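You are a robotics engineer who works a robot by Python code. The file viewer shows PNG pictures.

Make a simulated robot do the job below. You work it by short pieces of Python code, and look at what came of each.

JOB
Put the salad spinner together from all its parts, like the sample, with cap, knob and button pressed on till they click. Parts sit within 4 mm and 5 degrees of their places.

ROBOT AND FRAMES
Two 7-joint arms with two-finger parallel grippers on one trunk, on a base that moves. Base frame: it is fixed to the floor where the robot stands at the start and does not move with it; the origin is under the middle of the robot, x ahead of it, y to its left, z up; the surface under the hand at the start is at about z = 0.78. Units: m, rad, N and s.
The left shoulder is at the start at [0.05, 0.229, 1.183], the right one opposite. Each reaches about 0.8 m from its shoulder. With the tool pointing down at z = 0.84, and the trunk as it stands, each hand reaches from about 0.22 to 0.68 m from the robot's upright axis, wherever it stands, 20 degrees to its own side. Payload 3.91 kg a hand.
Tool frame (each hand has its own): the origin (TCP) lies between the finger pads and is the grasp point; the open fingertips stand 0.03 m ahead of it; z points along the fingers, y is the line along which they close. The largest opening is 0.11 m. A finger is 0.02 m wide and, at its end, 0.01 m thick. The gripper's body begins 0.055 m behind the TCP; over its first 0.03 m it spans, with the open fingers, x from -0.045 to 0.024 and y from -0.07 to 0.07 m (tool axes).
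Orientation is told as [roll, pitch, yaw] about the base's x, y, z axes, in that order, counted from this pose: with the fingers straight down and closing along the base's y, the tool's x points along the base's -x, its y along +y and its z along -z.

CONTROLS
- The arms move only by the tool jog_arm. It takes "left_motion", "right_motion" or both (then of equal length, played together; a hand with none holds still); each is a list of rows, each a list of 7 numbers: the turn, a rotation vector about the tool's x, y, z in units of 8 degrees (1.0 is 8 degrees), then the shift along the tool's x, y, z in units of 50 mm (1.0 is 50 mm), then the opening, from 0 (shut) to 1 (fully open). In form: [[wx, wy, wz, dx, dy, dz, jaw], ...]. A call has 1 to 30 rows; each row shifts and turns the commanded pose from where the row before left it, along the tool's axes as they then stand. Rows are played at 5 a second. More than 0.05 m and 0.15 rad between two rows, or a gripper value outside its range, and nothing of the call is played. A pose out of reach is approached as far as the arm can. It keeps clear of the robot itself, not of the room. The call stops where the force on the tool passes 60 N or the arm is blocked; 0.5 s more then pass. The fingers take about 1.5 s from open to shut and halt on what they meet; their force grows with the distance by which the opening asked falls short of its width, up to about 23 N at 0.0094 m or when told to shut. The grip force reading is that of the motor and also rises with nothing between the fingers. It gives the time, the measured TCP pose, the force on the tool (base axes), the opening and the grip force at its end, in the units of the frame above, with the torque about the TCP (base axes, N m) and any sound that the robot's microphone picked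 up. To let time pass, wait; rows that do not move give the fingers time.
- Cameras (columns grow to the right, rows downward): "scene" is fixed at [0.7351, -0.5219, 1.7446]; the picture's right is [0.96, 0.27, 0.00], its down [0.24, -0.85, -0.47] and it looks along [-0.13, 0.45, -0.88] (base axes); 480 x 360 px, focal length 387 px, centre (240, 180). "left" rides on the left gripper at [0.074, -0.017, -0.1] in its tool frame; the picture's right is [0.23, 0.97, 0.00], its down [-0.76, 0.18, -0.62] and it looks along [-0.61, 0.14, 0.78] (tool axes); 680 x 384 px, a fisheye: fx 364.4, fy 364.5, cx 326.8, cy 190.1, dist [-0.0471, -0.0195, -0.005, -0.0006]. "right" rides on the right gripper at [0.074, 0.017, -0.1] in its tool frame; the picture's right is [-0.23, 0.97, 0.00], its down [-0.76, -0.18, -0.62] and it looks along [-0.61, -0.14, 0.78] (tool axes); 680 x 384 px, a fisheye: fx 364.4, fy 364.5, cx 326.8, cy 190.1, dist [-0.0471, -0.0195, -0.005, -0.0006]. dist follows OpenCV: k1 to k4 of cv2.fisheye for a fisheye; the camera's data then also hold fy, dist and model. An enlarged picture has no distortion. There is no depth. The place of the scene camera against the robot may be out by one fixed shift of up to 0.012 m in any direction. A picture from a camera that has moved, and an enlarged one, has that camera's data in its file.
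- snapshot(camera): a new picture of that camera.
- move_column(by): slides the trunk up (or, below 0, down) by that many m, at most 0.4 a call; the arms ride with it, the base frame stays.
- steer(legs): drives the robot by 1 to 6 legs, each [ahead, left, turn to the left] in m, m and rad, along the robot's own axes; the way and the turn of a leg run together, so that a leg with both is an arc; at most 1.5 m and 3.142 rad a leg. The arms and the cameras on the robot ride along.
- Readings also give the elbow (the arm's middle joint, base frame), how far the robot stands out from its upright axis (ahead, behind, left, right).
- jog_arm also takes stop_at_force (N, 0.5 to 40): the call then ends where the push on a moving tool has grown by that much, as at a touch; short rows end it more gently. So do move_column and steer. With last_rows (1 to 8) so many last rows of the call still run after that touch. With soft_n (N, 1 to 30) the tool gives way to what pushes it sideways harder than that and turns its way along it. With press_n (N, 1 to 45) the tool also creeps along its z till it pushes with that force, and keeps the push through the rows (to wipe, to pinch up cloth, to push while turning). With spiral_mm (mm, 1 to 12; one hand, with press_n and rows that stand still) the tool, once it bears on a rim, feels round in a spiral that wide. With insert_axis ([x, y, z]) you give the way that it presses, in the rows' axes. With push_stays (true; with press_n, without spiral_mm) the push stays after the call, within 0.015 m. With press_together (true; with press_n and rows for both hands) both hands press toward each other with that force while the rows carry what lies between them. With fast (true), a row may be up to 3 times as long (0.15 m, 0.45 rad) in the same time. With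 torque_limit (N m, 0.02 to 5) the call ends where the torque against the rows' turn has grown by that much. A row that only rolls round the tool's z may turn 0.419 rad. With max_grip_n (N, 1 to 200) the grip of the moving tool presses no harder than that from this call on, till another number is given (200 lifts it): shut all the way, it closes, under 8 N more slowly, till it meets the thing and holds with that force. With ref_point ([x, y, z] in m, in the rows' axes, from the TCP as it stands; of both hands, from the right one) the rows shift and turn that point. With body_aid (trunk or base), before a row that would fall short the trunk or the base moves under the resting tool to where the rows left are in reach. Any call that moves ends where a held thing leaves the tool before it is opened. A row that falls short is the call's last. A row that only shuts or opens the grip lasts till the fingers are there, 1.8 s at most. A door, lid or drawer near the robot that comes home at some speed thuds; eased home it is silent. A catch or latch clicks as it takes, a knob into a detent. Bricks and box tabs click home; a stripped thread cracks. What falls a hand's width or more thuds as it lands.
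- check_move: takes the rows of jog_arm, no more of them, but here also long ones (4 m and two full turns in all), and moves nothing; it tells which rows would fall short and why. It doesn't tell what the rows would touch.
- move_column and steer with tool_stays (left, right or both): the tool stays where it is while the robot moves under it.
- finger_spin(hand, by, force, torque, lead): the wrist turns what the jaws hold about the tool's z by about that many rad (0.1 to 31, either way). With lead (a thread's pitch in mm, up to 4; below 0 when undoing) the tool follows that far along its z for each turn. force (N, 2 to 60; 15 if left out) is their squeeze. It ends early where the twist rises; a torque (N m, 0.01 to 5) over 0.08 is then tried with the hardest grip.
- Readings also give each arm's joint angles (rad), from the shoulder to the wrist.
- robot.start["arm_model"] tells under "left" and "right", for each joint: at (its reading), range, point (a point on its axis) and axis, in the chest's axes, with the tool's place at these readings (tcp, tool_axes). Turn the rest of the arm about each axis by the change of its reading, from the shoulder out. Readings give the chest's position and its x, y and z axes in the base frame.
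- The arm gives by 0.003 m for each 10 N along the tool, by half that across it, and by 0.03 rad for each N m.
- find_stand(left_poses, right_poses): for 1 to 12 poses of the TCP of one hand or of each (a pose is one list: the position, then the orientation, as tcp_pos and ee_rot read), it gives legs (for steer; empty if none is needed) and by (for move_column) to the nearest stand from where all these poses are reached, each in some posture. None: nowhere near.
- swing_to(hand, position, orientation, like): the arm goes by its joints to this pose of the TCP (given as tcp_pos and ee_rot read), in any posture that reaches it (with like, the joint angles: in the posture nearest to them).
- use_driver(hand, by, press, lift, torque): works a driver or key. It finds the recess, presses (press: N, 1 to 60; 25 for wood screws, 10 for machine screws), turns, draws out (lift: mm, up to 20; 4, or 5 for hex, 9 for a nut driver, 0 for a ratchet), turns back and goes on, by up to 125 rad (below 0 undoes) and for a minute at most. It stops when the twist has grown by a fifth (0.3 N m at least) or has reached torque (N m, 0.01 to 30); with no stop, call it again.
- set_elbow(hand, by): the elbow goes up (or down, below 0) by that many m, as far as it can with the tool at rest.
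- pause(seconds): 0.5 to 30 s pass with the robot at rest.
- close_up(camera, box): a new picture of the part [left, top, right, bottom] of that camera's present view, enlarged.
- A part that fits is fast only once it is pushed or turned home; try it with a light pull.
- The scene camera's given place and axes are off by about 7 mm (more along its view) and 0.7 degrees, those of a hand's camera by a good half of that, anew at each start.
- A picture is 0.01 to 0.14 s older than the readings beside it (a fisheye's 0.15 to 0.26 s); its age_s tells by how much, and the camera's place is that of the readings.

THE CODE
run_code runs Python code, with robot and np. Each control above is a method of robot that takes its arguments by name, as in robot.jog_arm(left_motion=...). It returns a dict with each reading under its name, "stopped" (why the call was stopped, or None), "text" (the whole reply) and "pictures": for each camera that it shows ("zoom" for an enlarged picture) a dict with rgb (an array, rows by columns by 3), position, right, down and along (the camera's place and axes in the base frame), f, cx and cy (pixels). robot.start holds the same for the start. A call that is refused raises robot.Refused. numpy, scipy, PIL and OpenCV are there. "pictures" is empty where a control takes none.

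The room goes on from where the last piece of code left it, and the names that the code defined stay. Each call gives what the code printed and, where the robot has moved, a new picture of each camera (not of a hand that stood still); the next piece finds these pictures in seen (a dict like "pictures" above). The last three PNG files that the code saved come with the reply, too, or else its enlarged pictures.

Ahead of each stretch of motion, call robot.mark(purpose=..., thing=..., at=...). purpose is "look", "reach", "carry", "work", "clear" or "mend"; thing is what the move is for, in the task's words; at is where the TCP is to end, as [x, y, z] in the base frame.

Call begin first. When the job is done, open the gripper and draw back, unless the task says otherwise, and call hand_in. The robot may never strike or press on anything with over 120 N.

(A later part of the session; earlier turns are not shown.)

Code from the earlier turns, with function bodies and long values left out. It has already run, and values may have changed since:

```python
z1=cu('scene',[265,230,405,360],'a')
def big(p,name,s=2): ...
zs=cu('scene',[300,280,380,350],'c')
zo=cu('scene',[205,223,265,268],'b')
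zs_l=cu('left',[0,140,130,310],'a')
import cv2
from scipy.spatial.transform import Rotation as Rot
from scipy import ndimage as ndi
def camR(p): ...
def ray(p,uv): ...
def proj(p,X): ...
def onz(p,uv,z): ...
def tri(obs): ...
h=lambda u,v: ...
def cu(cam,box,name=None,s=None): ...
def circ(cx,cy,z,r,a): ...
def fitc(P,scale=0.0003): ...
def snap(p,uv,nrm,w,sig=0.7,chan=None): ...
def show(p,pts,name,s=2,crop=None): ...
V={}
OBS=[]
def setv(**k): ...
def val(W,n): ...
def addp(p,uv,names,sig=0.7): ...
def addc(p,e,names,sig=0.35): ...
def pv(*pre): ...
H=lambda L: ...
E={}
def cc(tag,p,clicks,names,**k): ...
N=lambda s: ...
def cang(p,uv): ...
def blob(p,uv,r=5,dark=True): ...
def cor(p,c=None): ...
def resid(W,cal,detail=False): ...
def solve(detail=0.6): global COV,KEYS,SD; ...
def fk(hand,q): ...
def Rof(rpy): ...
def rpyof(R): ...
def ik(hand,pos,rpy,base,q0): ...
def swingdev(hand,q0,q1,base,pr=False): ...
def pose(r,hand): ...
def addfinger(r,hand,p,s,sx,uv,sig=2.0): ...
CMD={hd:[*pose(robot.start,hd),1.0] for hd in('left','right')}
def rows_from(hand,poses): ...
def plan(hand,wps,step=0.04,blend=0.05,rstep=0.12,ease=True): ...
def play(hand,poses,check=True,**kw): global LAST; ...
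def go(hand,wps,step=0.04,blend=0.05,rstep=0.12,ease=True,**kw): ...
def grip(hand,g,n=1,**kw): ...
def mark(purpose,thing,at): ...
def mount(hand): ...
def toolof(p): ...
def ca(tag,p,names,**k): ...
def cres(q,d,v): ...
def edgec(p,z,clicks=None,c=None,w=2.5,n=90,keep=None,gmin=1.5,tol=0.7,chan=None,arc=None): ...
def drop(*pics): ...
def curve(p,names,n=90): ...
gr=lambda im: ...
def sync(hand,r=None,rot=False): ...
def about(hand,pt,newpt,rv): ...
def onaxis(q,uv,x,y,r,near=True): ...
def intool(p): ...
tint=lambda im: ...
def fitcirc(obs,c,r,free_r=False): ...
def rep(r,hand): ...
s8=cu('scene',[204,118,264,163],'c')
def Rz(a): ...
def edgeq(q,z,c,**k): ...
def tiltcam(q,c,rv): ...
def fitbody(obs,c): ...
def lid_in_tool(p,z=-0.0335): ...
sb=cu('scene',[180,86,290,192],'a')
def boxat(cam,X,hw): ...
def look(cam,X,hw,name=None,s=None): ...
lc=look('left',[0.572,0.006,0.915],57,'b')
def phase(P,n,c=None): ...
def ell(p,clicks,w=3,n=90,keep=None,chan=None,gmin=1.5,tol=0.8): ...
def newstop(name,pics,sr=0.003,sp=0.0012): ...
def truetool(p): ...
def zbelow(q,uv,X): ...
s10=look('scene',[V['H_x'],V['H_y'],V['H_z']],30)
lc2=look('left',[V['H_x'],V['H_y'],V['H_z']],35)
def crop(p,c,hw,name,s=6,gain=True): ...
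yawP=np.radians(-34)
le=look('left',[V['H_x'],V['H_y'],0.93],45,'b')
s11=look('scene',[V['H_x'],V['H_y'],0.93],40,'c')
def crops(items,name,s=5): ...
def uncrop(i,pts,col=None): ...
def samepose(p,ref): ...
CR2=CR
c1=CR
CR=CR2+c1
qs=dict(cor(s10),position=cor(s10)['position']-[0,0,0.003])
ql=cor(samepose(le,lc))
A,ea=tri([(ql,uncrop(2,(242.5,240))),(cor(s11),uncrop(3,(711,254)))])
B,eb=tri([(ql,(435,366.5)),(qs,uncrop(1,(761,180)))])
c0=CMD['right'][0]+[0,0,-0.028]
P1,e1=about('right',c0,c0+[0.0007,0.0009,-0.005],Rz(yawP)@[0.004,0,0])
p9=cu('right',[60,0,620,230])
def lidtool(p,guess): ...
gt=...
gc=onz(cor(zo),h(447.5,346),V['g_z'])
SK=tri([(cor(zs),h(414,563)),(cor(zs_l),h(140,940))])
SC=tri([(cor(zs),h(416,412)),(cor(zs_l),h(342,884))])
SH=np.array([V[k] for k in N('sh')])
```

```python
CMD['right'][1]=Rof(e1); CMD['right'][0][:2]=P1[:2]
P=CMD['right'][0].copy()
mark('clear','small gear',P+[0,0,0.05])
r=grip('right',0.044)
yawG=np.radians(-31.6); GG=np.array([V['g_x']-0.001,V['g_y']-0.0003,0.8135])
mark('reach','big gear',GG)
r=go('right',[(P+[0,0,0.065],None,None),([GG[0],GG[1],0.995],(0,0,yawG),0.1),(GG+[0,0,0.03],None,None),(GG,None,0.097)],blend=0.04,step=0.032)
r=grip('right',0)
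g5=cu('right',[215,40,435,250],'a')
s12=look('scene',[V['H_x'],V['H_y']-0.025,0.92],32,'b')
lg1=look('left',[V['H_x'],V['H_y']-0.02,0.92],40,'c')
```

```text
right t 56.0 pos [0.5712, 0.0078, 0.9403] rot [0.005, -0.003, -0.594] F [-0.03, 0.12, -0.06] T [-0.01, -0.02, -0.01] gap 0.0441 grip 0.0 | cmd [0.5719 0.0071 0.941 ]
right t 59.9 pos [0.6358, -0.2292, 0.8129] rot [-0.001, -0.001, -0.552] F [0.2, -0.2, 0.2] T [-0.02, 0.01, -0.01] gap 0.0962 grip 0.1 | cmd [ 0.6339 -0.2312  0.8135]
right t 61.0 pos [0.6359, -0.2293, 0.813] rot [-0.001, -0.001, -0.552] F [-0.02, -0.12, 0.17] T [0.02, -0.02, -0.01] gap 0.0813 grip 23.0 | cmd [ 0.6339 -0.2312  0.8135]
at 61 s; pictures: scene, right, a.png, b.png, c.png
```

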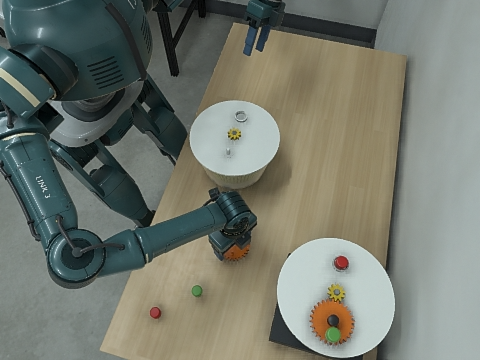

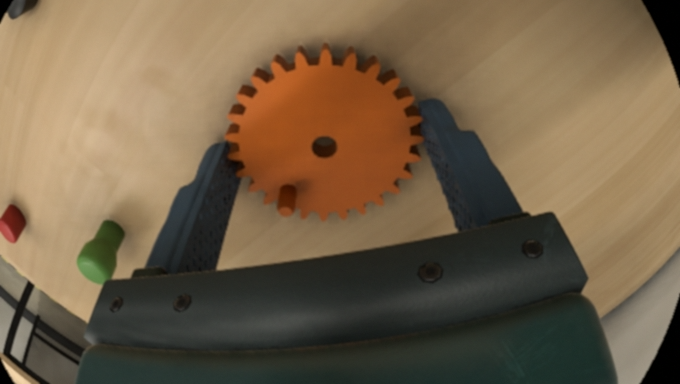

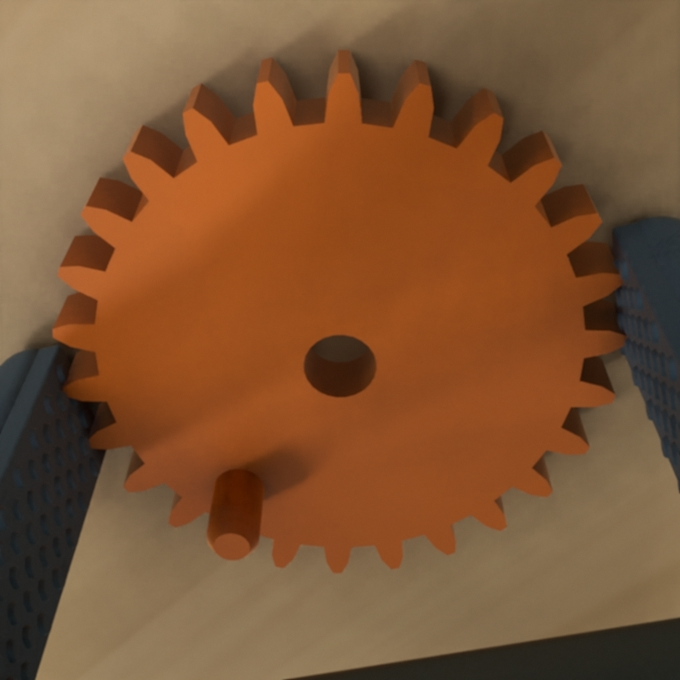

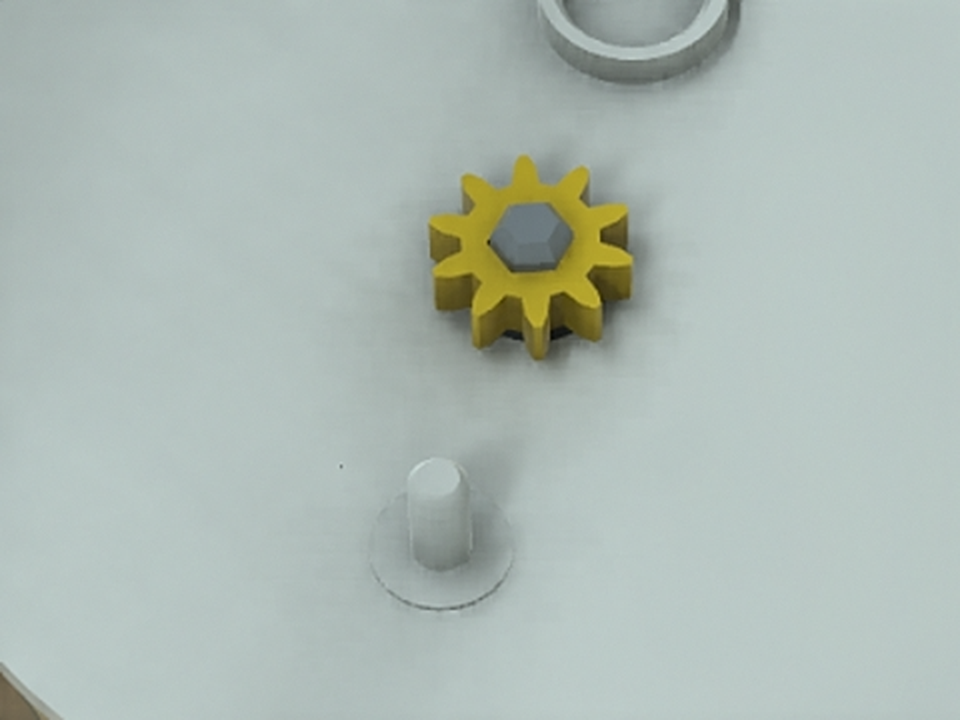

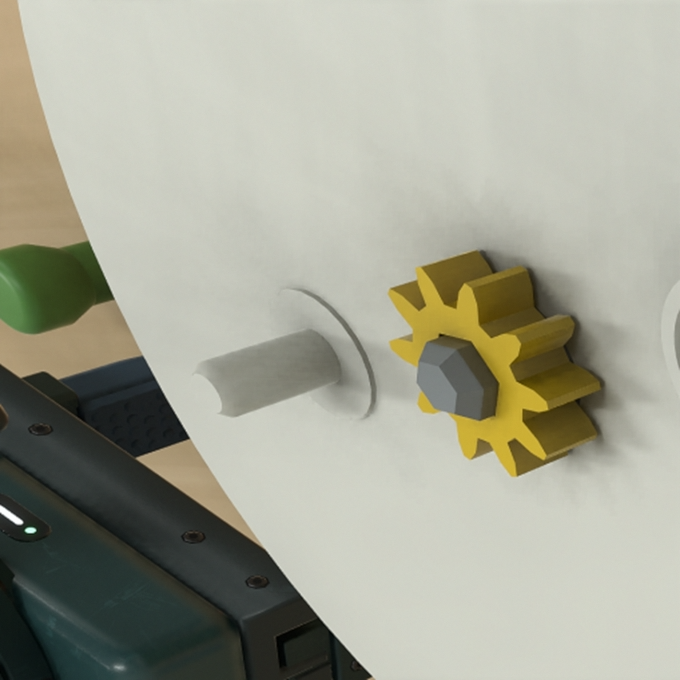

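```python
pt=H([(525,155),(586,167),(628,208),(633,260),(598,305),(538,325),(475,313),(433,271),(429,219),(464,175)])
ph=phase(onz(cor(s12),pt,0.9205),10); PT=onz(cor(s12),h(437,477),0.9303); print(ph,PT,np.degrees(np.arctan2(*(PT-ph[3])[1::-1])))
q=intool(g5)
gt5=[(342,73),(418,84),(491,114),(555,161),(599,219),(621,282),(624,343),(613,399),(587,450),(549,494),(504,528),(451,553),(395,568),(337,572),(280,567),(173,526),(127,490),(91,445),(65,392),(53,333),(60,271),(84,208),(128,154),(190,111),(262,83)]
for z in (-0.022,-0.024):
    c=fitc(onz(q,gt5,z),1)[0]; print(z,c,phase(onz(q,gt5,z),26,c)[0],onz(q,(339.5,366),z))
yawE=np.radians(-48.1)
SG_=np.array([0.5719+PT[0]-ph[3][0],0.0069+PT[1]-ph[3][1],0.943]); print(SG_)
mark('carry','big gear',SG_)
r=go('right',[(GG+[0,0,0.185],None,None),(SG_+[0,0,0.062],(0,0,yawE),None),(SG_+[0,0,0.028],None,None)],blend=0.045,step=0.035)
g6=cu('right',[60,0,620,230]); g7=cu('right',[215,0,455,240],'a')
lh=look('left',[V['H_x'],V['H_y']-0.035,0.93],48,'b'); s13=look('scene',[V['H_x'],V['H_y']-0.04,0.93],36,'c')
```

```text
(np.float64(1.6852724730288309), np.float64(0.9969921096254001), np.float64(0.017349059026362197), array([0.5723, 0.0073, 0.9205])) [ 0.5725 -0.0478  0.9303] -89.80885020686021
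-0.022 [-0.001   0.0001  0.0407] -0.0576212750318755 [-0.0011  0.0001 -0.022 ]
-0.024 [ 0.0002 -0.0002  0.0413] -0.05762127500922716 [ 0.0001 -0.0002 -0.024 ]
[ 0.5721 -0.0482  0.943 ]
right t 64.0 pos [0.5722, -0.0475, 0.9702] rot [-0.002, 0.007, -0.834] F [0.1, 0.6, -1.2] T [0.02, 0.0, 0.0] gap 0.0813 grip 22.8 | cmd [ 0.5721 -0.0482  0.971 ]
at 64 s; pictures: scene, right, a.png, b.png, c.png
```

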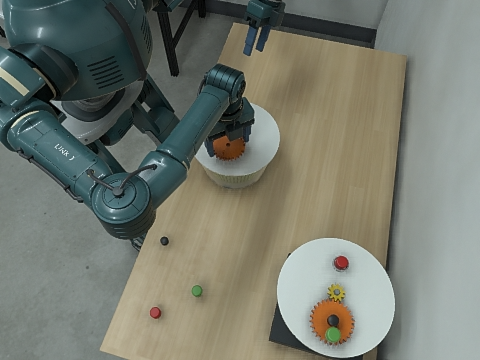

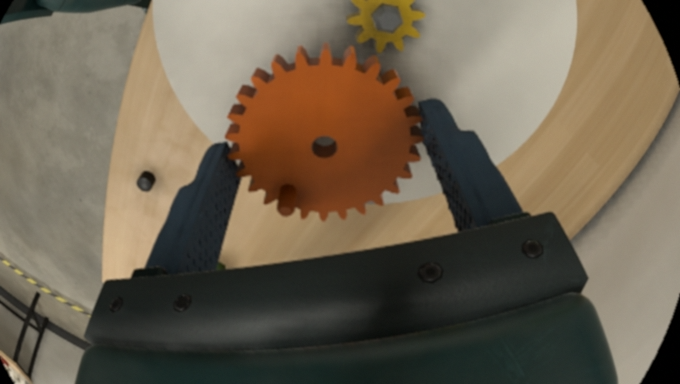

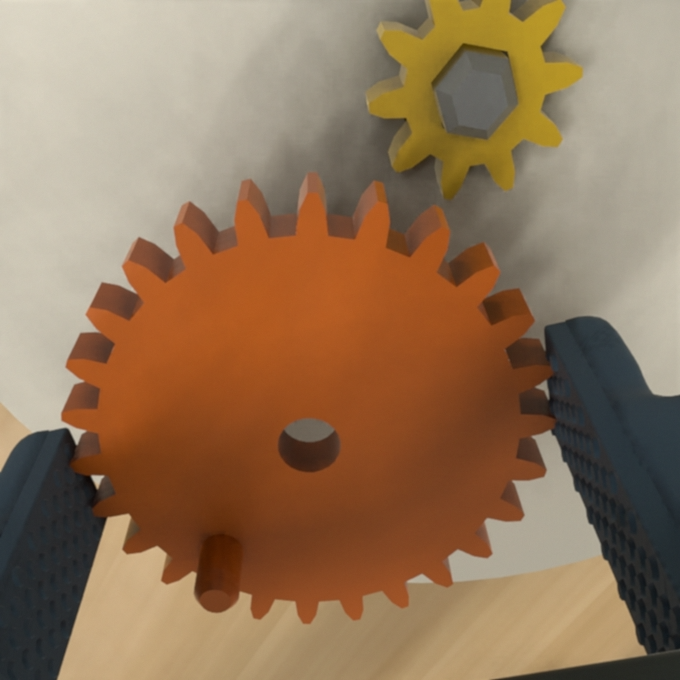

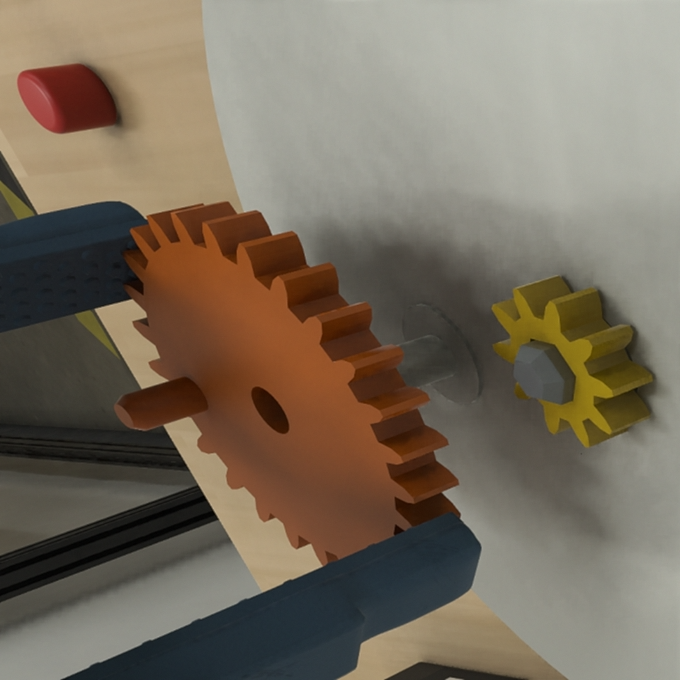

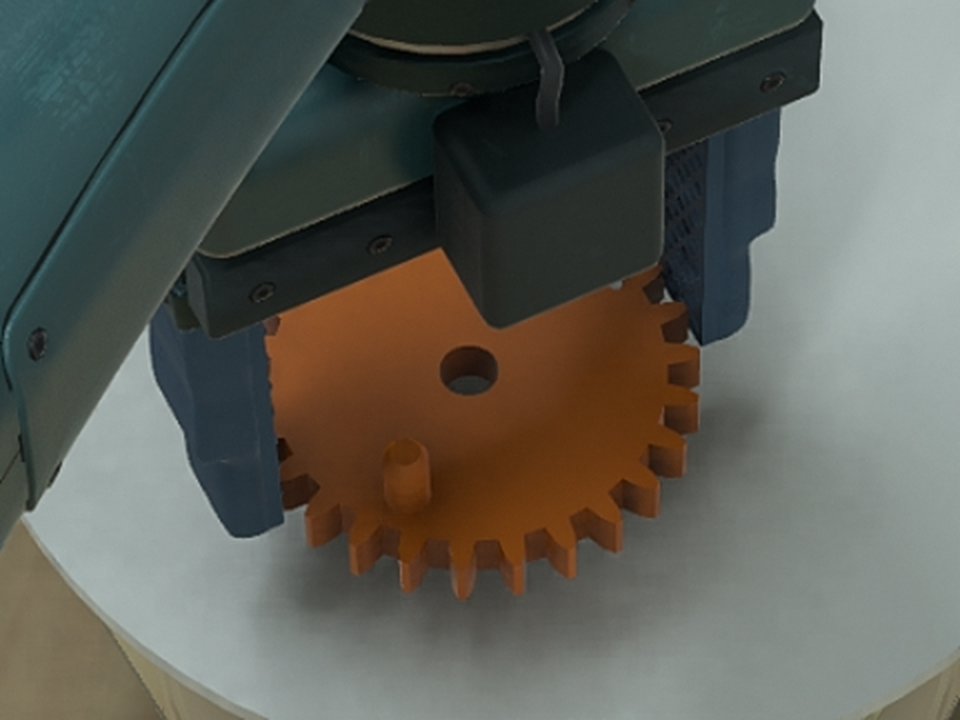

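```python
def repix(a,b,uv): return (np.array(uv,float)-[a['cx'],a['cy']])/a['f']*b['f']+[b['cx'],b['cy']]
def drift(a,b,box):
    """pixel shift in b of the static patch box (b's pixels) since a"""
    k=b['f']/a['f']; M=np.array([[k,0,b['cx']-0.5-k*(a['cx']-0.5)],[0,k,b['cy']-0.5-k*(a['cy']-0.5)]])
    def g(im):
        x=np.log(cv2.GaussianBlur(im.astype(np.float32),(0,0),1)+10); return np.sqrt((cv2.Sobel(x,-1,1,0)**2+cv2.Sobel(x,-1,0,1)**2).sum(2))
    A=g(cv2.warpAffine(a['rgb'],M,(680,680))); B=g(b['rgb']); l,t,r_,bo=box; m=12
    c=cv2.matchTemplate(B[t-m:bo+m,l-m:r_+m],A[t:bo,l:r_],cv2.TM_CCOEFF_NORMED); c=ndi.zoom(c,241/25,order=3); i=np.unravel_index(c.argmax(),c.shape)
    return np.array([i[1],i[0]])/10-m,c.max()
dv,sc=drift(lg1,lh,(485,270,660,455)); print(dv,sc)
ql=cor(samepose(lh,lc))
A,ea=tri([(ql,(270,410)),(cor(s13),h(469,370))]); B,eb=tri([(ql,repix(lg1,lh,(207,393))+dv),(cor(s12),h(437,477))]); print(A,ea,B,eb,'shift',(B-A)[:2],'in tool',((B-A)@Rz(yawE))[:2])
def lidtool(p,guess,w=7):
    q=intool(p); e,c=edgeq(q,guess[2],(guess[0],guess[1],V['ld_r']),w=w,keep=lambda u,v:v<515-0.14*u,chan=lambda im:im[...,0]-im[...,2],gmin=3,tol=1.2,n=150)
    return fitbody([(q,e,0,V['ld_r'])],guess)+(len(e),)
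d=np.array([V['L_x']-V['P_x'],0.054,0])@Rz(yawE)
c,t,rms,n=lidtool(g6,(d[0],d[1],-0.062)); print(c,t,rms,n,'post in tool',c-d)
q=intool(g7); print(phase(onz(q,[(378,32),(367,108),(397,170),(450,200),(510,190),(561,144),(583,72)],c[2]+0.0115),10,onz(q,(476,89),c[2]+0.0115)),onz(q,(309,444.5),-0.024))
```

```text
[0.3 0. ] 0.93419737
[ 0.5735 -0.0482  0.9491] [0.2363 0.2363] [ 0.5734 -0.0482  0.9312] [0.7349 0.7349] shift [-0.0001 -0.    ] in tool [-0.     -0.0001]
[-0.0398  0.0372 -0.066 ] [ 0.0056 -0.007 ] 0.23991710404813063 83 post in tool [ 0.0002  0.001  -0.066 ]
(np.float64(13.767764860968816), np.float64(0.9874648079618735), np.float64(0.01762318132682359), array([-0.0413,  0.0375, -0.0545])) [-0.     -0.0001 -0.024 ]
at 64 s; pictures: none, as the robot has not moved
```

```python
c0=CMD['right'][0]+[0,0,-0.032]
P1,e1=about('right',c0,c0+Rz(yawE)@[0,0.0004,-0.005],Rz(yawE)@[0.003,-0.004,np.radians(-1.0)])
e2=e1+[0,0,np.radians(7.3)]
mark('carry','big gear',P1+[0,0,-0.024])
r=go('right',[(P1,e1,None),(P1+[0,0,-0.0185],None,None),(P1+[0,0,-0.022],e2,None),(P1+[0,0,-0.028],None,None)],step=0.003,rstep=0.035,blend=0.002,stop_at_force=4)
lh2=look('left',[V['H_x'],V['H_y']-0.035,0.92],48,'b'); g8=cu('right',[215,0,455,240],'a'); g9=cu('right',[60,0,620,230])
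d=np.array([0,0.054,0])@Rz(r['right_ee_rot'][2]); print(lidtool(g9,(d[0],d[1],-0.066+0.9702-r['right_tcp_pos'][2])))
```

```text
right t 67.3 pos [0.5725, -0.0479, 0.9435] rot [0.001, -0.004, -0.737] F [0.7, -0.3, 0.8] T [0.0, 0.01, -0.02] gap 0.0813 grip 23.5 | cmd [ 0.5725 -0.0479  0.9435]
   > stopped in row 14 (right hand): the force on the tool changed by as much as was asked; the commanded pose now lies on the row's line, as far along as the tool got
(array([-0.0372,  0.0402, -0.0341]), array([ 0.0052, -0.0013]), np.float64(0.1721047280262616), 73)
at 67 s; pictures: scene, right, b.png, a.png
```

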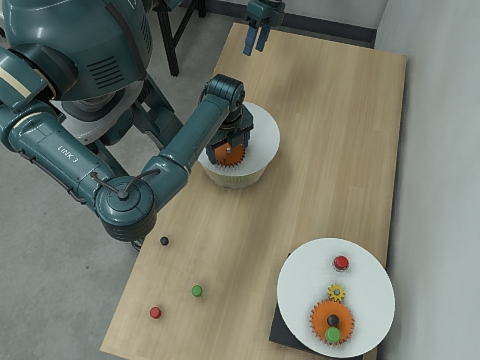

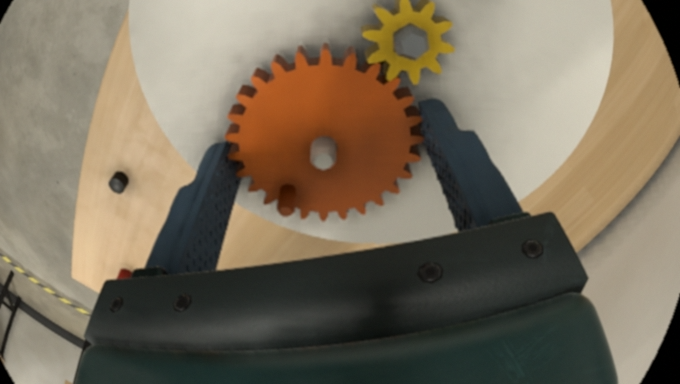

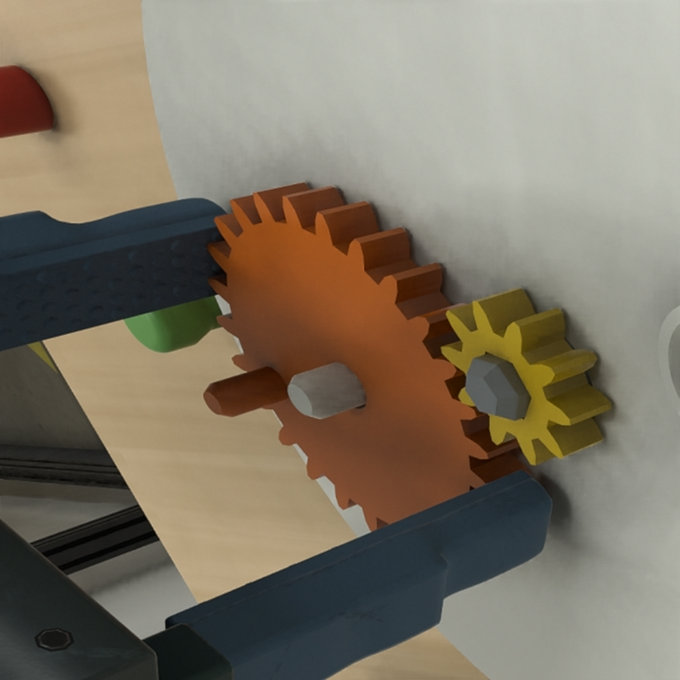

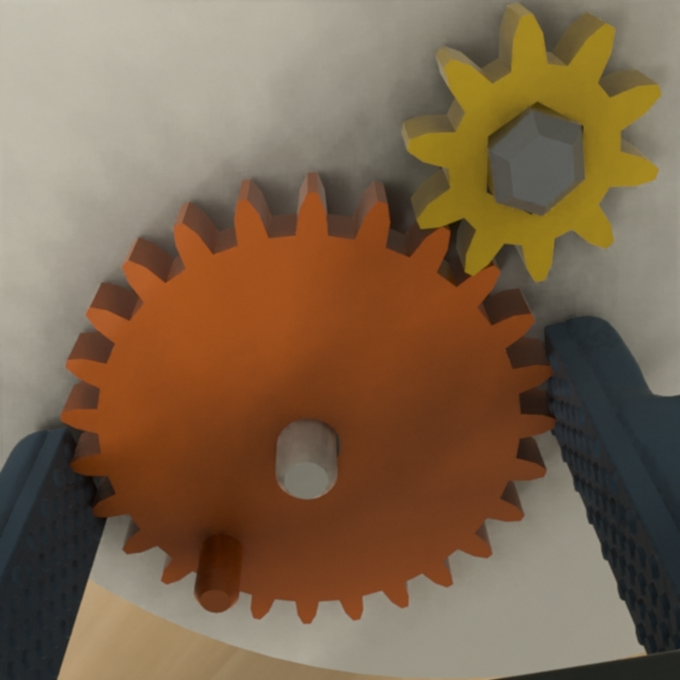

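```python
CMD['right'][1]=Rof(e2); CMD['right'][0][:2]=P1[:2]
P=CMD['right'][0].copy(); POSTCMD=P.copy(); EPOST=e1.copy(); print(P,e1)
mark('clear','big gear',P+[0,0,0.05])
r=grip('right',0.094)
yawC=np.radians(-48); GC=np.array([V['cap_x']-0.001,V['cap_y']-0.0004,0.8155])
mark('reach','cap',GC)
r=go('right',[(P+[0,0,0.06],None,None),([GC[0]+0.01,GC[1]+0.02,0.985],(0,0,yawC),0.045),(GC+[0,0,0.05],None,None),(GC,None,0.036)],blend=0.04,step=0.032)
c1=cu('right',[272,70,386,184])
r=grip('right',0)
c2=cu('right',[272,70,386,184],'a')
s14=look('scene',[V['H_x'],V['H_y']-0.04,0.92],36,'b')
li=look('left',[V['H_x'],V['H_y']-0.04,0.92],45,'c')
```

```text
[ 0.5722 -0.0479  0.9435] [ 0.003 -0.004 -0.857]
right t 67.9 pos [0.5725, -0.0479, 0.9435] rot [-0.002, -0.004, -0.728] F [0.19, 0.47, -0.25] T [-0.03, -0.01, 0.01] gap 0.0943 grip 0.0 | cmd [ 0.5722 -0.0479  0.9435]
right t 71.6 pos [0.4644, -0.268, 0.8137] rot [0.005, 0.002, -0.833] F [0.2, 0.2, 0.6] T [0.0, -0.02, -0.05] gap 0.0374 grip 0.1 | cmd [ 0.465  -0.2675  0.8155]
right t 72.3 pos [0.4643, -0.268, 0.8136] rot [0.005, 0.002, -0.834] F [0.16, -0.27, 0.02] T [0.02, 0.02, -0.01] gap 0.0191 grip 22.7 | cmd [ 0.465  -0.2675  0.8155]
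at 72 s; pictures: scene, right, a.png, b.png, c.png
```

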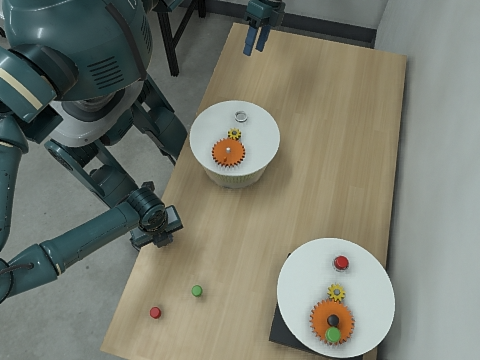

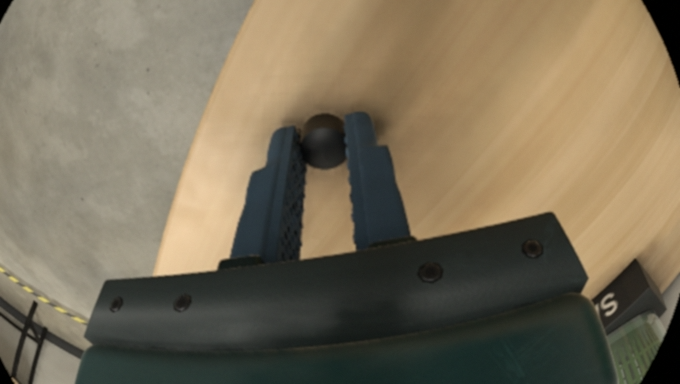

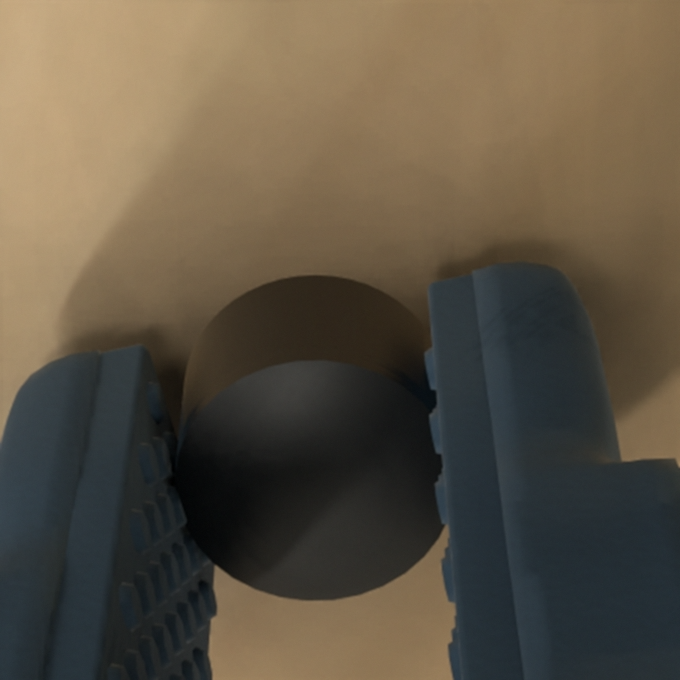

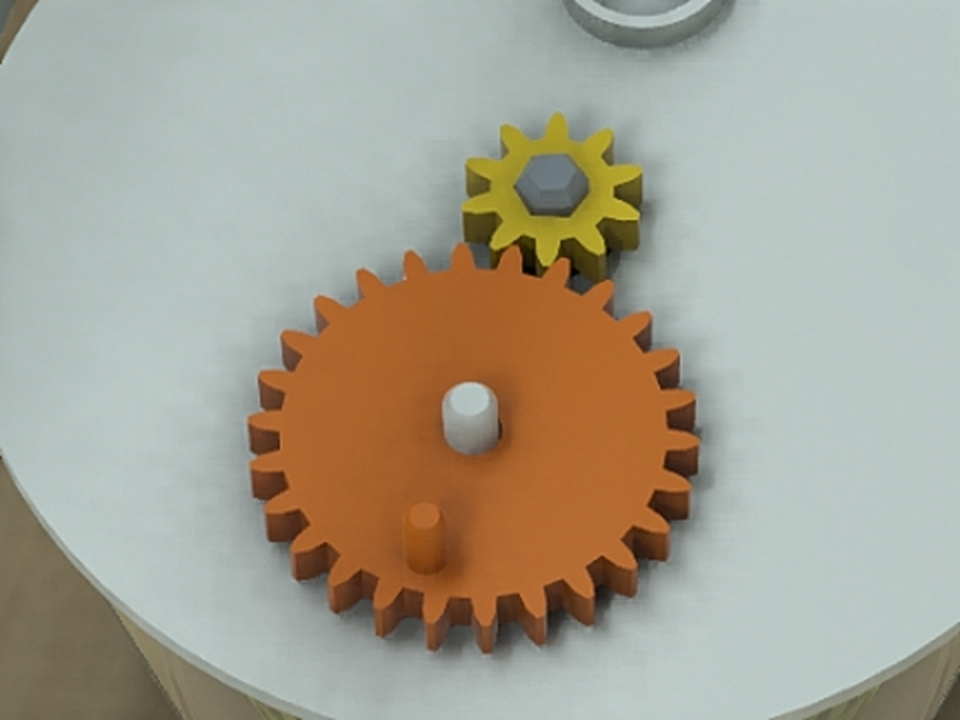

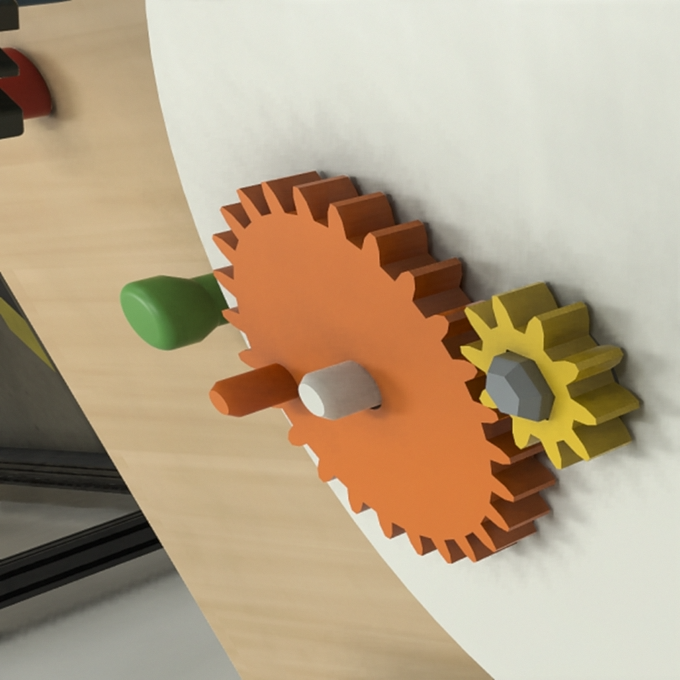

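```python
q=intool(c2)
et=ell(c2,[(176,480),(315,360),(312,600),(215,566),(410,570),(225,388),(405,388)],w=3,keep=lambda u,v:(u>215)&(u<425),gmin=0.7)
ct,rm=fitcirc([(q,et)],np.array([0,0,-0.022]),0.0099); print('top',ct,rm,len(et))
eb,cb=edgeq(q,ct[2]-0.012,(ct[0],ct[1],0.0099),w=8,arc=(115,225),n=40); print('bottom',cb,zbelow(q,(315,275),onz(q,(315,360),ct[2])))
SC_=np.r_[POSTCMD[:2]-(Rz(yawC)@[ct[0],ct[1],0])[:2],0.954]; print(SC_)
mark('carry','cap',SC_)
eC=(0.003,-0.004,yawC)
r=go('right',[(GC+[0,0,0.175],None,None),(SC_+[0,0,0.05],eC,None),(SC_+[0,0,0.018],None,None)],blend=0.045,step=0.035)
c3=cu('right',[60,0,620,230]); c4=cu('right',[235,25,425,215],'a')
lj=look('left',[V['H_x'],V['H_y']-0.04,0.93],42,'b'); s15=look('scene',[V['H_x'],V['H_y']-0.05,0.93],30,'c')
```

```text
top [-0.0006  0.0001 -0.0208  0.0099] 0.26407158940638936 47
bottom [-0.0011  0.0002  0.0098] -0.033563559972902945
[ 0.5726 -0.0484  0.954 ]
right t 75.6 pos [0.5709, -0.0465, 0.9712] rot [0.005, 0.002, -0.833] F [0.6, -0.3, 0.1] T [-0.01, -0.02, 0.01] gap 0.0191 grip 23.4 | cmd [ 0.5726 -0.0484  0.972 ]
at 76 s; pictures: scene, right, a.png, b.png, c.png
```

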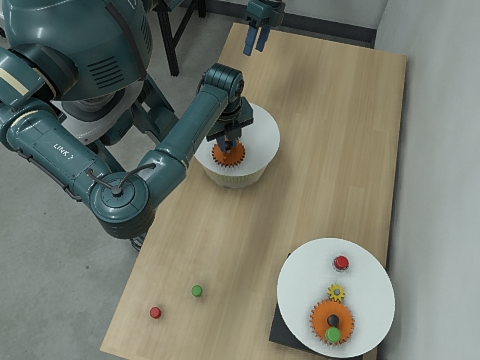

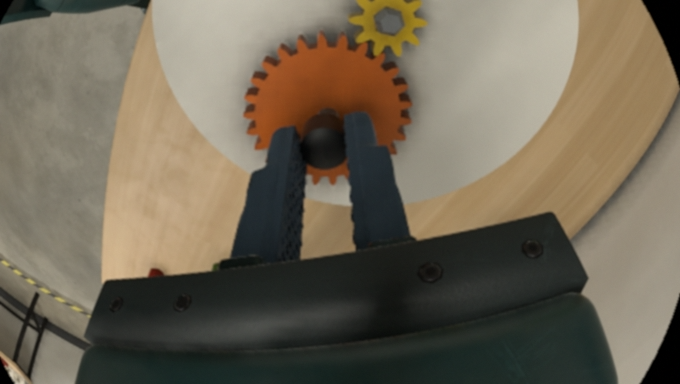

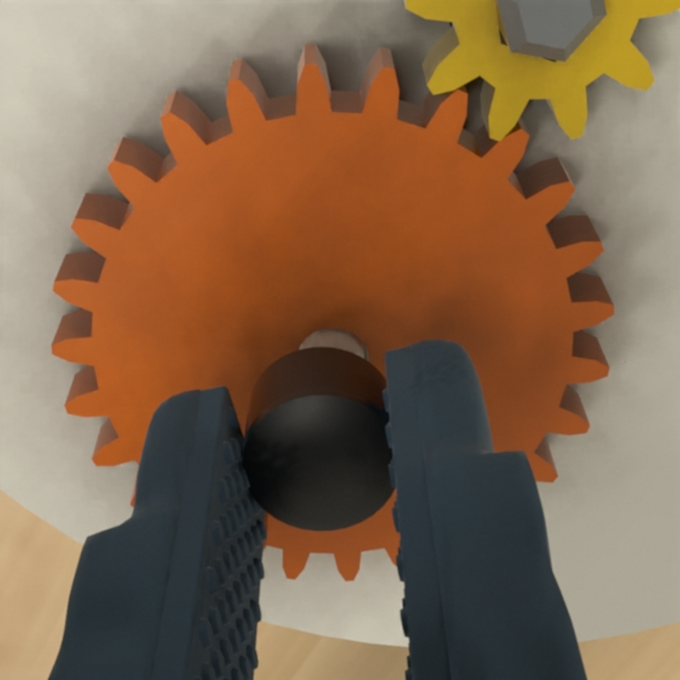

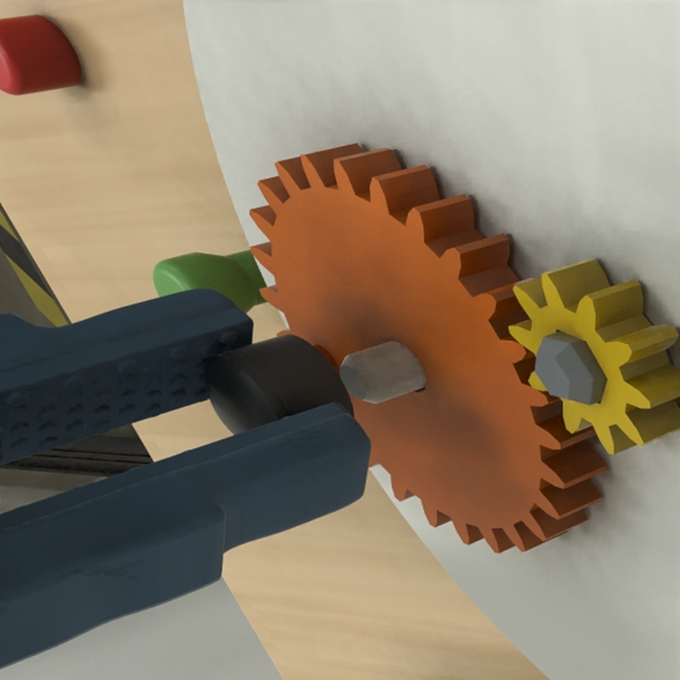

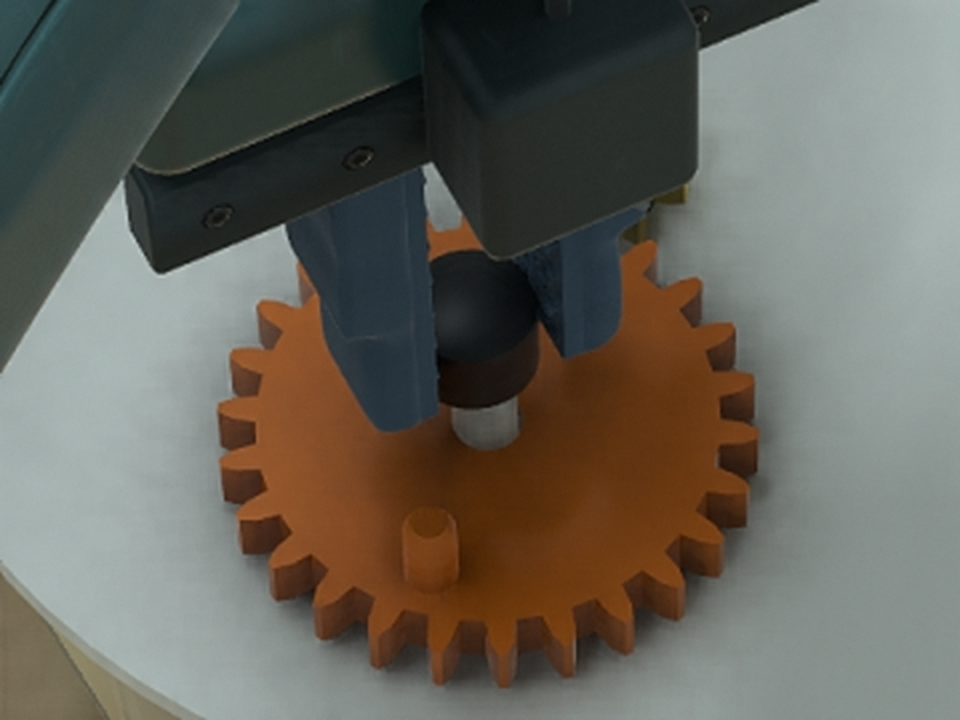

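```python
q=intool(c4)
tp=np.array([(312,64),(386,68),(460,91),(524,131),(574,186),(603,248),(613,311),(608,372),(588,429),(554,480),(349,580),(290,578),(95,461),(66,409),(52,350),(53,288),(72,225),(110,164),(166,114),(235,80)])
cg,tg,rm=fitbody([(q,tp,0,0.0413)],[0,0,-0.053]); print('gear',cg,tg,rm, fitcirc([(q,tp)],cg,0.0413))
print('post base',fitc(onz(q,[(300,350),(312,336),(332,331),(354,338),(367,357)],cg[2]),1)[0])
d=np.array([0.0002,0.054,0])@Rz(yawC); c,t,rms,n=lidtool(c3,(d[0],d[1],-0.066)); print('lid',c-d,t,rms,n)
ql=cor(samepose(lj,lc)); qs=cor(s15)
el_=np.array([(291,335),(310,341),(328,358),(342,379),(352,402)],float); es=H([(445,398),(465,406),(485,407),(510,399),(528,382),(538,358)])
for k in range(2):
    A,rm=fitcirc([(ql,el_),(qs,es)],np.array([0.573,-0.048,0.938]),0.0099)
    print('cap bottom',A,rm)
    def resnap(q,A,arc,chan=None,w=2):
        a=np.radians(np.linspace(*arc,15)); uv=proj(q,circ(*A,a)); t=proj(q,circ(*A,a+1e-3))-uv; t/=np.linalg.norm(t,axis=1)[:,None]
        e,ok,g=snap(q,uv,np.c_[t[:,1],-t[:,0]],w,chan=chan); return e[ok]
    el_=resnap(ql,A,(25,130)); es=resnap(qs,A,(-115,10))
B,eb=tri([(ql,(354,378.5)),(cor(s14),h(471,399))]); print('post top',B,eb,'shift',(B-A[:3]),'tool',(B-A[:3])@Rz(yawC))
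```

```text
gear [ 0.0018  0.0011 -0.0537] [-0.0063  0.0079] 0.4045745582506736 (array([ 0.0019,  0.001 , -0.054 ,  0.0413]), np.float64(0.5938190642837219))
post base [0.0023 0.0009 0.0053]
lid [ 0.0013  0.0013 -0.0645] [ 0.0026 -0.0029] 0.14671009939179977 97
cap bottom [ 0.5719 -0.0474  0.938   0.0099] 1.3345427701919461
cap bottom [ 0.5718 -0.0478  0.9379  0.0099] 0.7256115557877906
post top [ 0.5734 -0.0482  0.9308] [0.2574 0.2574] shift [ 0.0016 -0.0005 -0.0071] tool [ 0.0014  0.0009 -0.0071]
at 76 s; pictures: none, as the robot has not moved
```

```python
P1=CMD['right'][0]+Rz(yawC)@[0.0018,0.0010,-0.004]
mark('carry','cap',P1+[0,0,-0.0135])
r=go('right',[(P1,None,None),(P1+[0,0,-0.0145],None,None)],step=0.0028,blend=0.002,stop_at_force=5)
lk=look('left',[V['H_x'],V['H_y']-0.04,0.93],42,'a'); c5=cu('right',[60,0,620,230])
c,t,rms,n=lidtool(c5,(d[0],d[1],-0.0645+0.9712-r['right_tcp_pos'][2])); print('lid',c-d,t,rms,n)
```

```text
right t 77.9 pos [0.5732, -0.0479, 0.9566] rot [0.005, 0.002, -0.834] F [0.2, 1.0, 1.1] T [0.02, 0.01, 0.01] gap 0.0191 grip 23.0 | cmd [ 0.5732 -0.0479  0.9566]
   > stopped in row 9 (right hand): the force on the tool changed by as much as was asked; the commanded pose now lies on the row's line, as far along as the tool got
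lid [-0.0012 -0.0001 -0.0475] [ 0.0013 -0.0042] 0.17656659963060578 90
at 78 s; pictures: scene, right, a.png
```

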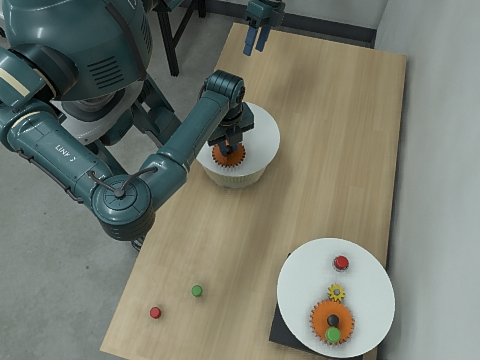

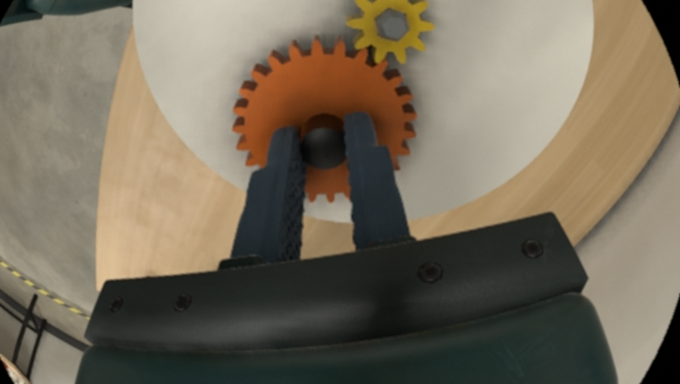

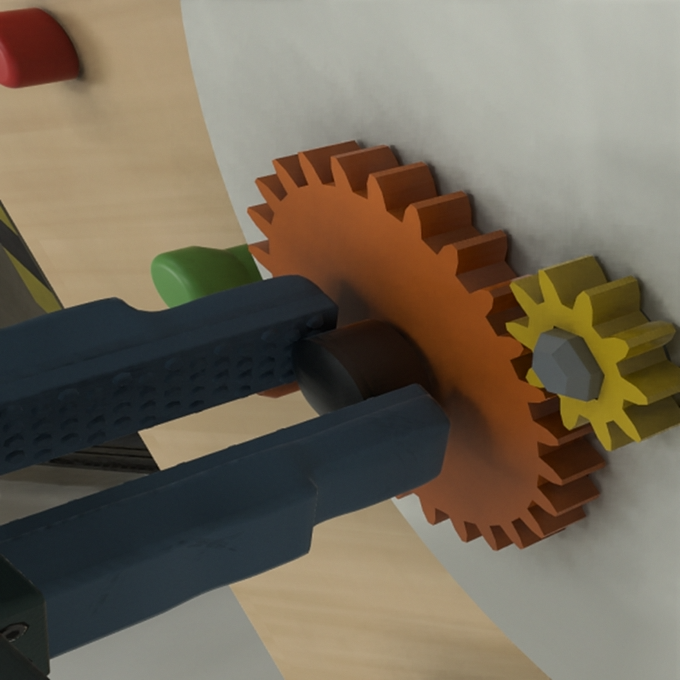

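```python
CMD['right'][1]=Rof(eC); CMD['right'][0][:2]=P1[:2]
P=CMD['right'][0].copy()
mark('work','cap',P+[0,0,-0.0025])
r=go('right',[(P+[0,0,-0.012],None,None)],step=0.0015,ease=False,stop_at_force=24)
lk=look('left',[V['H_x'],V['H_y']-0.04,0.93],42,'a'); c6=cu('right',[272,70,386,184],'b'); c5=cu('right',[60,0,620,230])
c,t,rms,n=lidtool(c5,(d[0],d[1],-0.0645+0.9712-r['right_tcp_pos'][2])); print('lid',c-d,t,rms,n)
```

```text
right t 79.8 pos [0.5727, -0.0492, 0.9517] rot [0.005, 0.0, -0.833] F [-3.7, -2.4, 14.3] T [-0.05, 0.08, 0.01] gap 0.0194 grip 22.7 | cmd [ 0.5745 -0.0491  0.9446]
   > heard: snap
lid [-0.001   0.0001 -0.0435] [ 0.0005 -0.0032] 0.17802770673610774 83
at 80 s; pictures: scene, right, a.png, b.png
```

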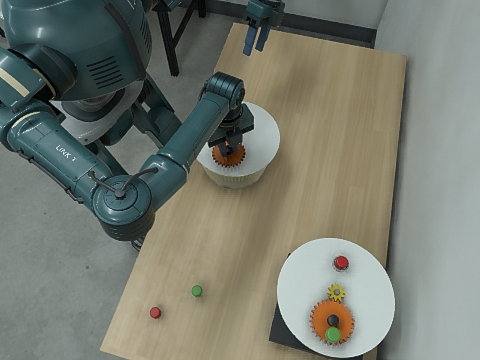

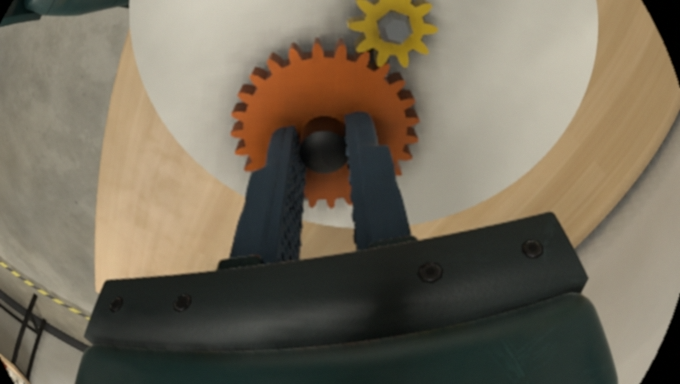

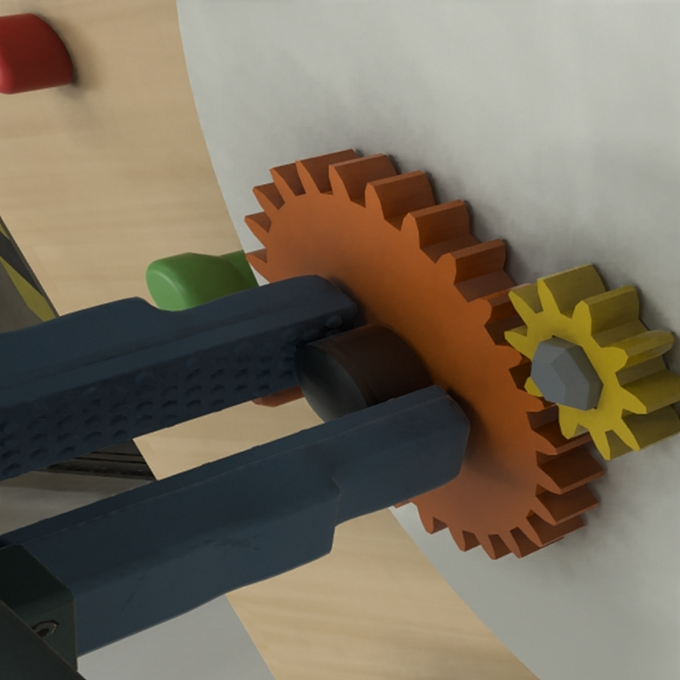

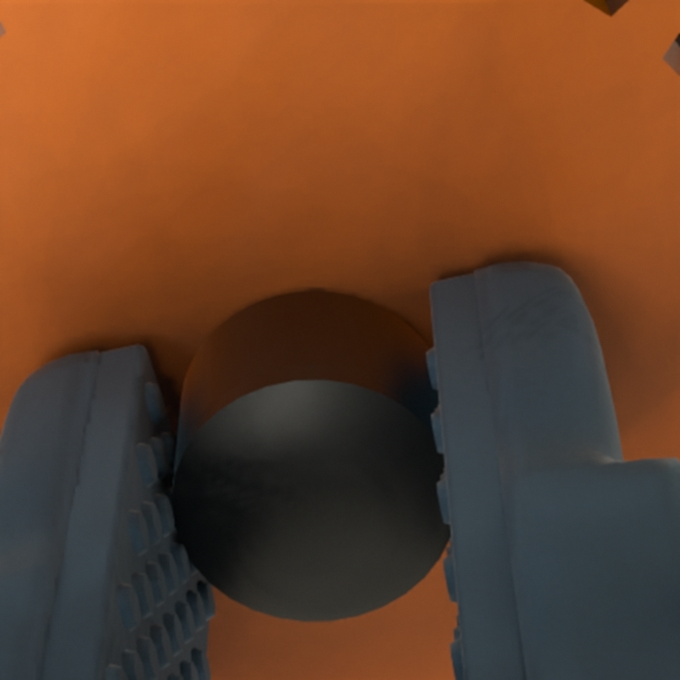

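```python
P=CMD['right'][0].copy()
mark('work','cap',P+[0,0,0.010])
r=go('right',[(P+[-0.0005,0,0.0098],None,None)],step=0.003,ease=False)
c5=cu('right',[60,0,620,230]); c7=cu('right',[272,70,386,184]); lk2=look('left',[V['H_x'],V['H_y']-0.04,0.93],42,'a')
c,t,rms,n=lidtool(c5,(d[0],d[1],-0.044)); print('lid',c-d,t,rms,n,'lid z under the post',c[2]+t[1]*d[0]-t[0]*d[1])
print(toolof(c6)[0],toolof(c7)[0])
```

```text
right t 80.9 pos [0.5726, -0.0491, 0.9522] rot [0.0, -0.004, -0.833] F [0.1, -0.4, -3.2] T [-0.15, 0.01, 0.01] gap 0.0191 grip 23.3 | cmd [ 0.574  -0.0491  0.9544]
lid [-0.0008  0.0002 -0.0426] [-0.0036 -0.0059] 0.19655271517343836 82 lid z under the post -0.04227963839081044
[ 0.5751 -0.0502  0.952 ] [ 0.5749 -0.0509  0.954 ]
at 81 s; pictures: scene, a.png
```

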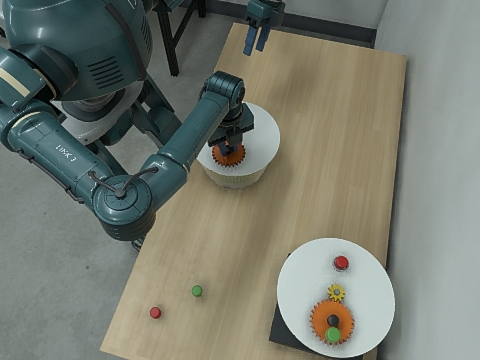

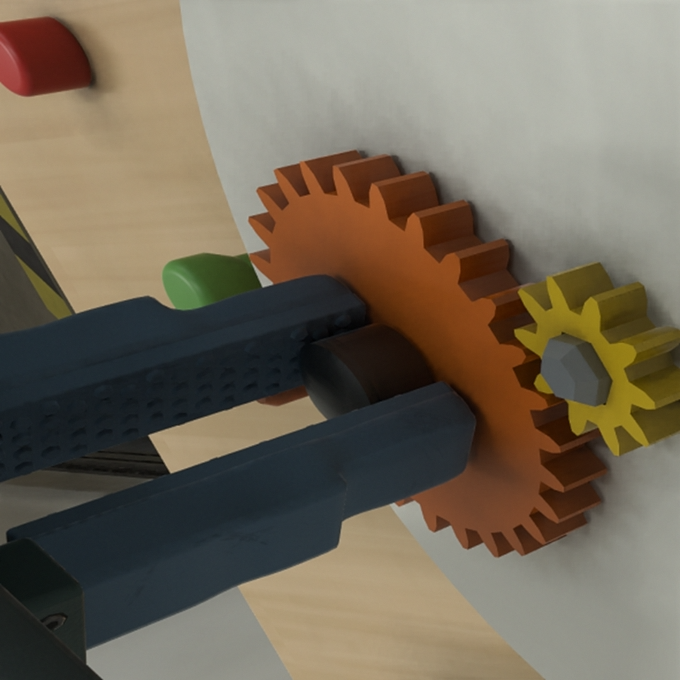

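```python
P=CMD['right'][0]+[-0.0005,0.0005,-0.0022]
mark('clear','cap',P+[0,0,0.05])
r=play('right',[(P,CMD['right'][1],0),(P,CMD['right'][1],0.03/0.11)],check=False)
yawK=np.radians(-62); GK=np.array([V['kn_x']-0.001,V['kn_y']-0.0004,0.829])
mark('reach','knob',GK)
r=go('right',[(P+[0,0,0.055],None,None),([GK[0],GK[1]+0.03,0.975],(0,0,yawK),0.045),(GK+[0,0,0.055],None,None),(GK,None,0.04)],blend=0.04,step=0.032)
k1=cu('right',[265,60,395,200],'a')
s16=cu('scene',[180,86,290,192],'b')
e,c=edgec(s16,V['L_z'],c=(V['L_x'],V['L_y'],V['ld_r']),w=5,keep=lambda u,v:v<190,n=120); print('lid',c,fitbody([(cor(s16),e,0,V['ld_r'])],[0.573,0.006,0.91]),fitbody([(cor(sb),E['Ls'],0,V['ld_r'])],[0.573,0.006,0.91]))
```

```text
right t 81.7 pos [0.5728, -0.048, 0.9532] rot [0.0, -0.004, -0.833] F [0.0, 0.5, 0.4] T [0.01, -0.02, 0.01] gap 0.0301 grip 0.0 | cmd [ 0.5735 -0.0486  0.9522]
right t 85.5 pos [0.5873, -0.3663, 0.8263] rot [-0.001, 0.006, -1.085] F [-0.1, -0.4, -0.6] T [0.02, 0.0, 0.03] gap 0.0411 grip 0.0 | cmd [ 0.5866 -0.3665  0.829 ]
lid [0.5734 0.0064 0.1139] (array([0.5734, 0.0064, 0.9086]), array([-0.0013, -0.0006]), np.float64(0.10193670703301116)) (array([0.5736, 0.006 , 0.9087]), array([ 0.0004, -0.0003]), np.float64(0.08448730173211177))
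at 86 s; pictures: scene, right, a.png, b.png
```

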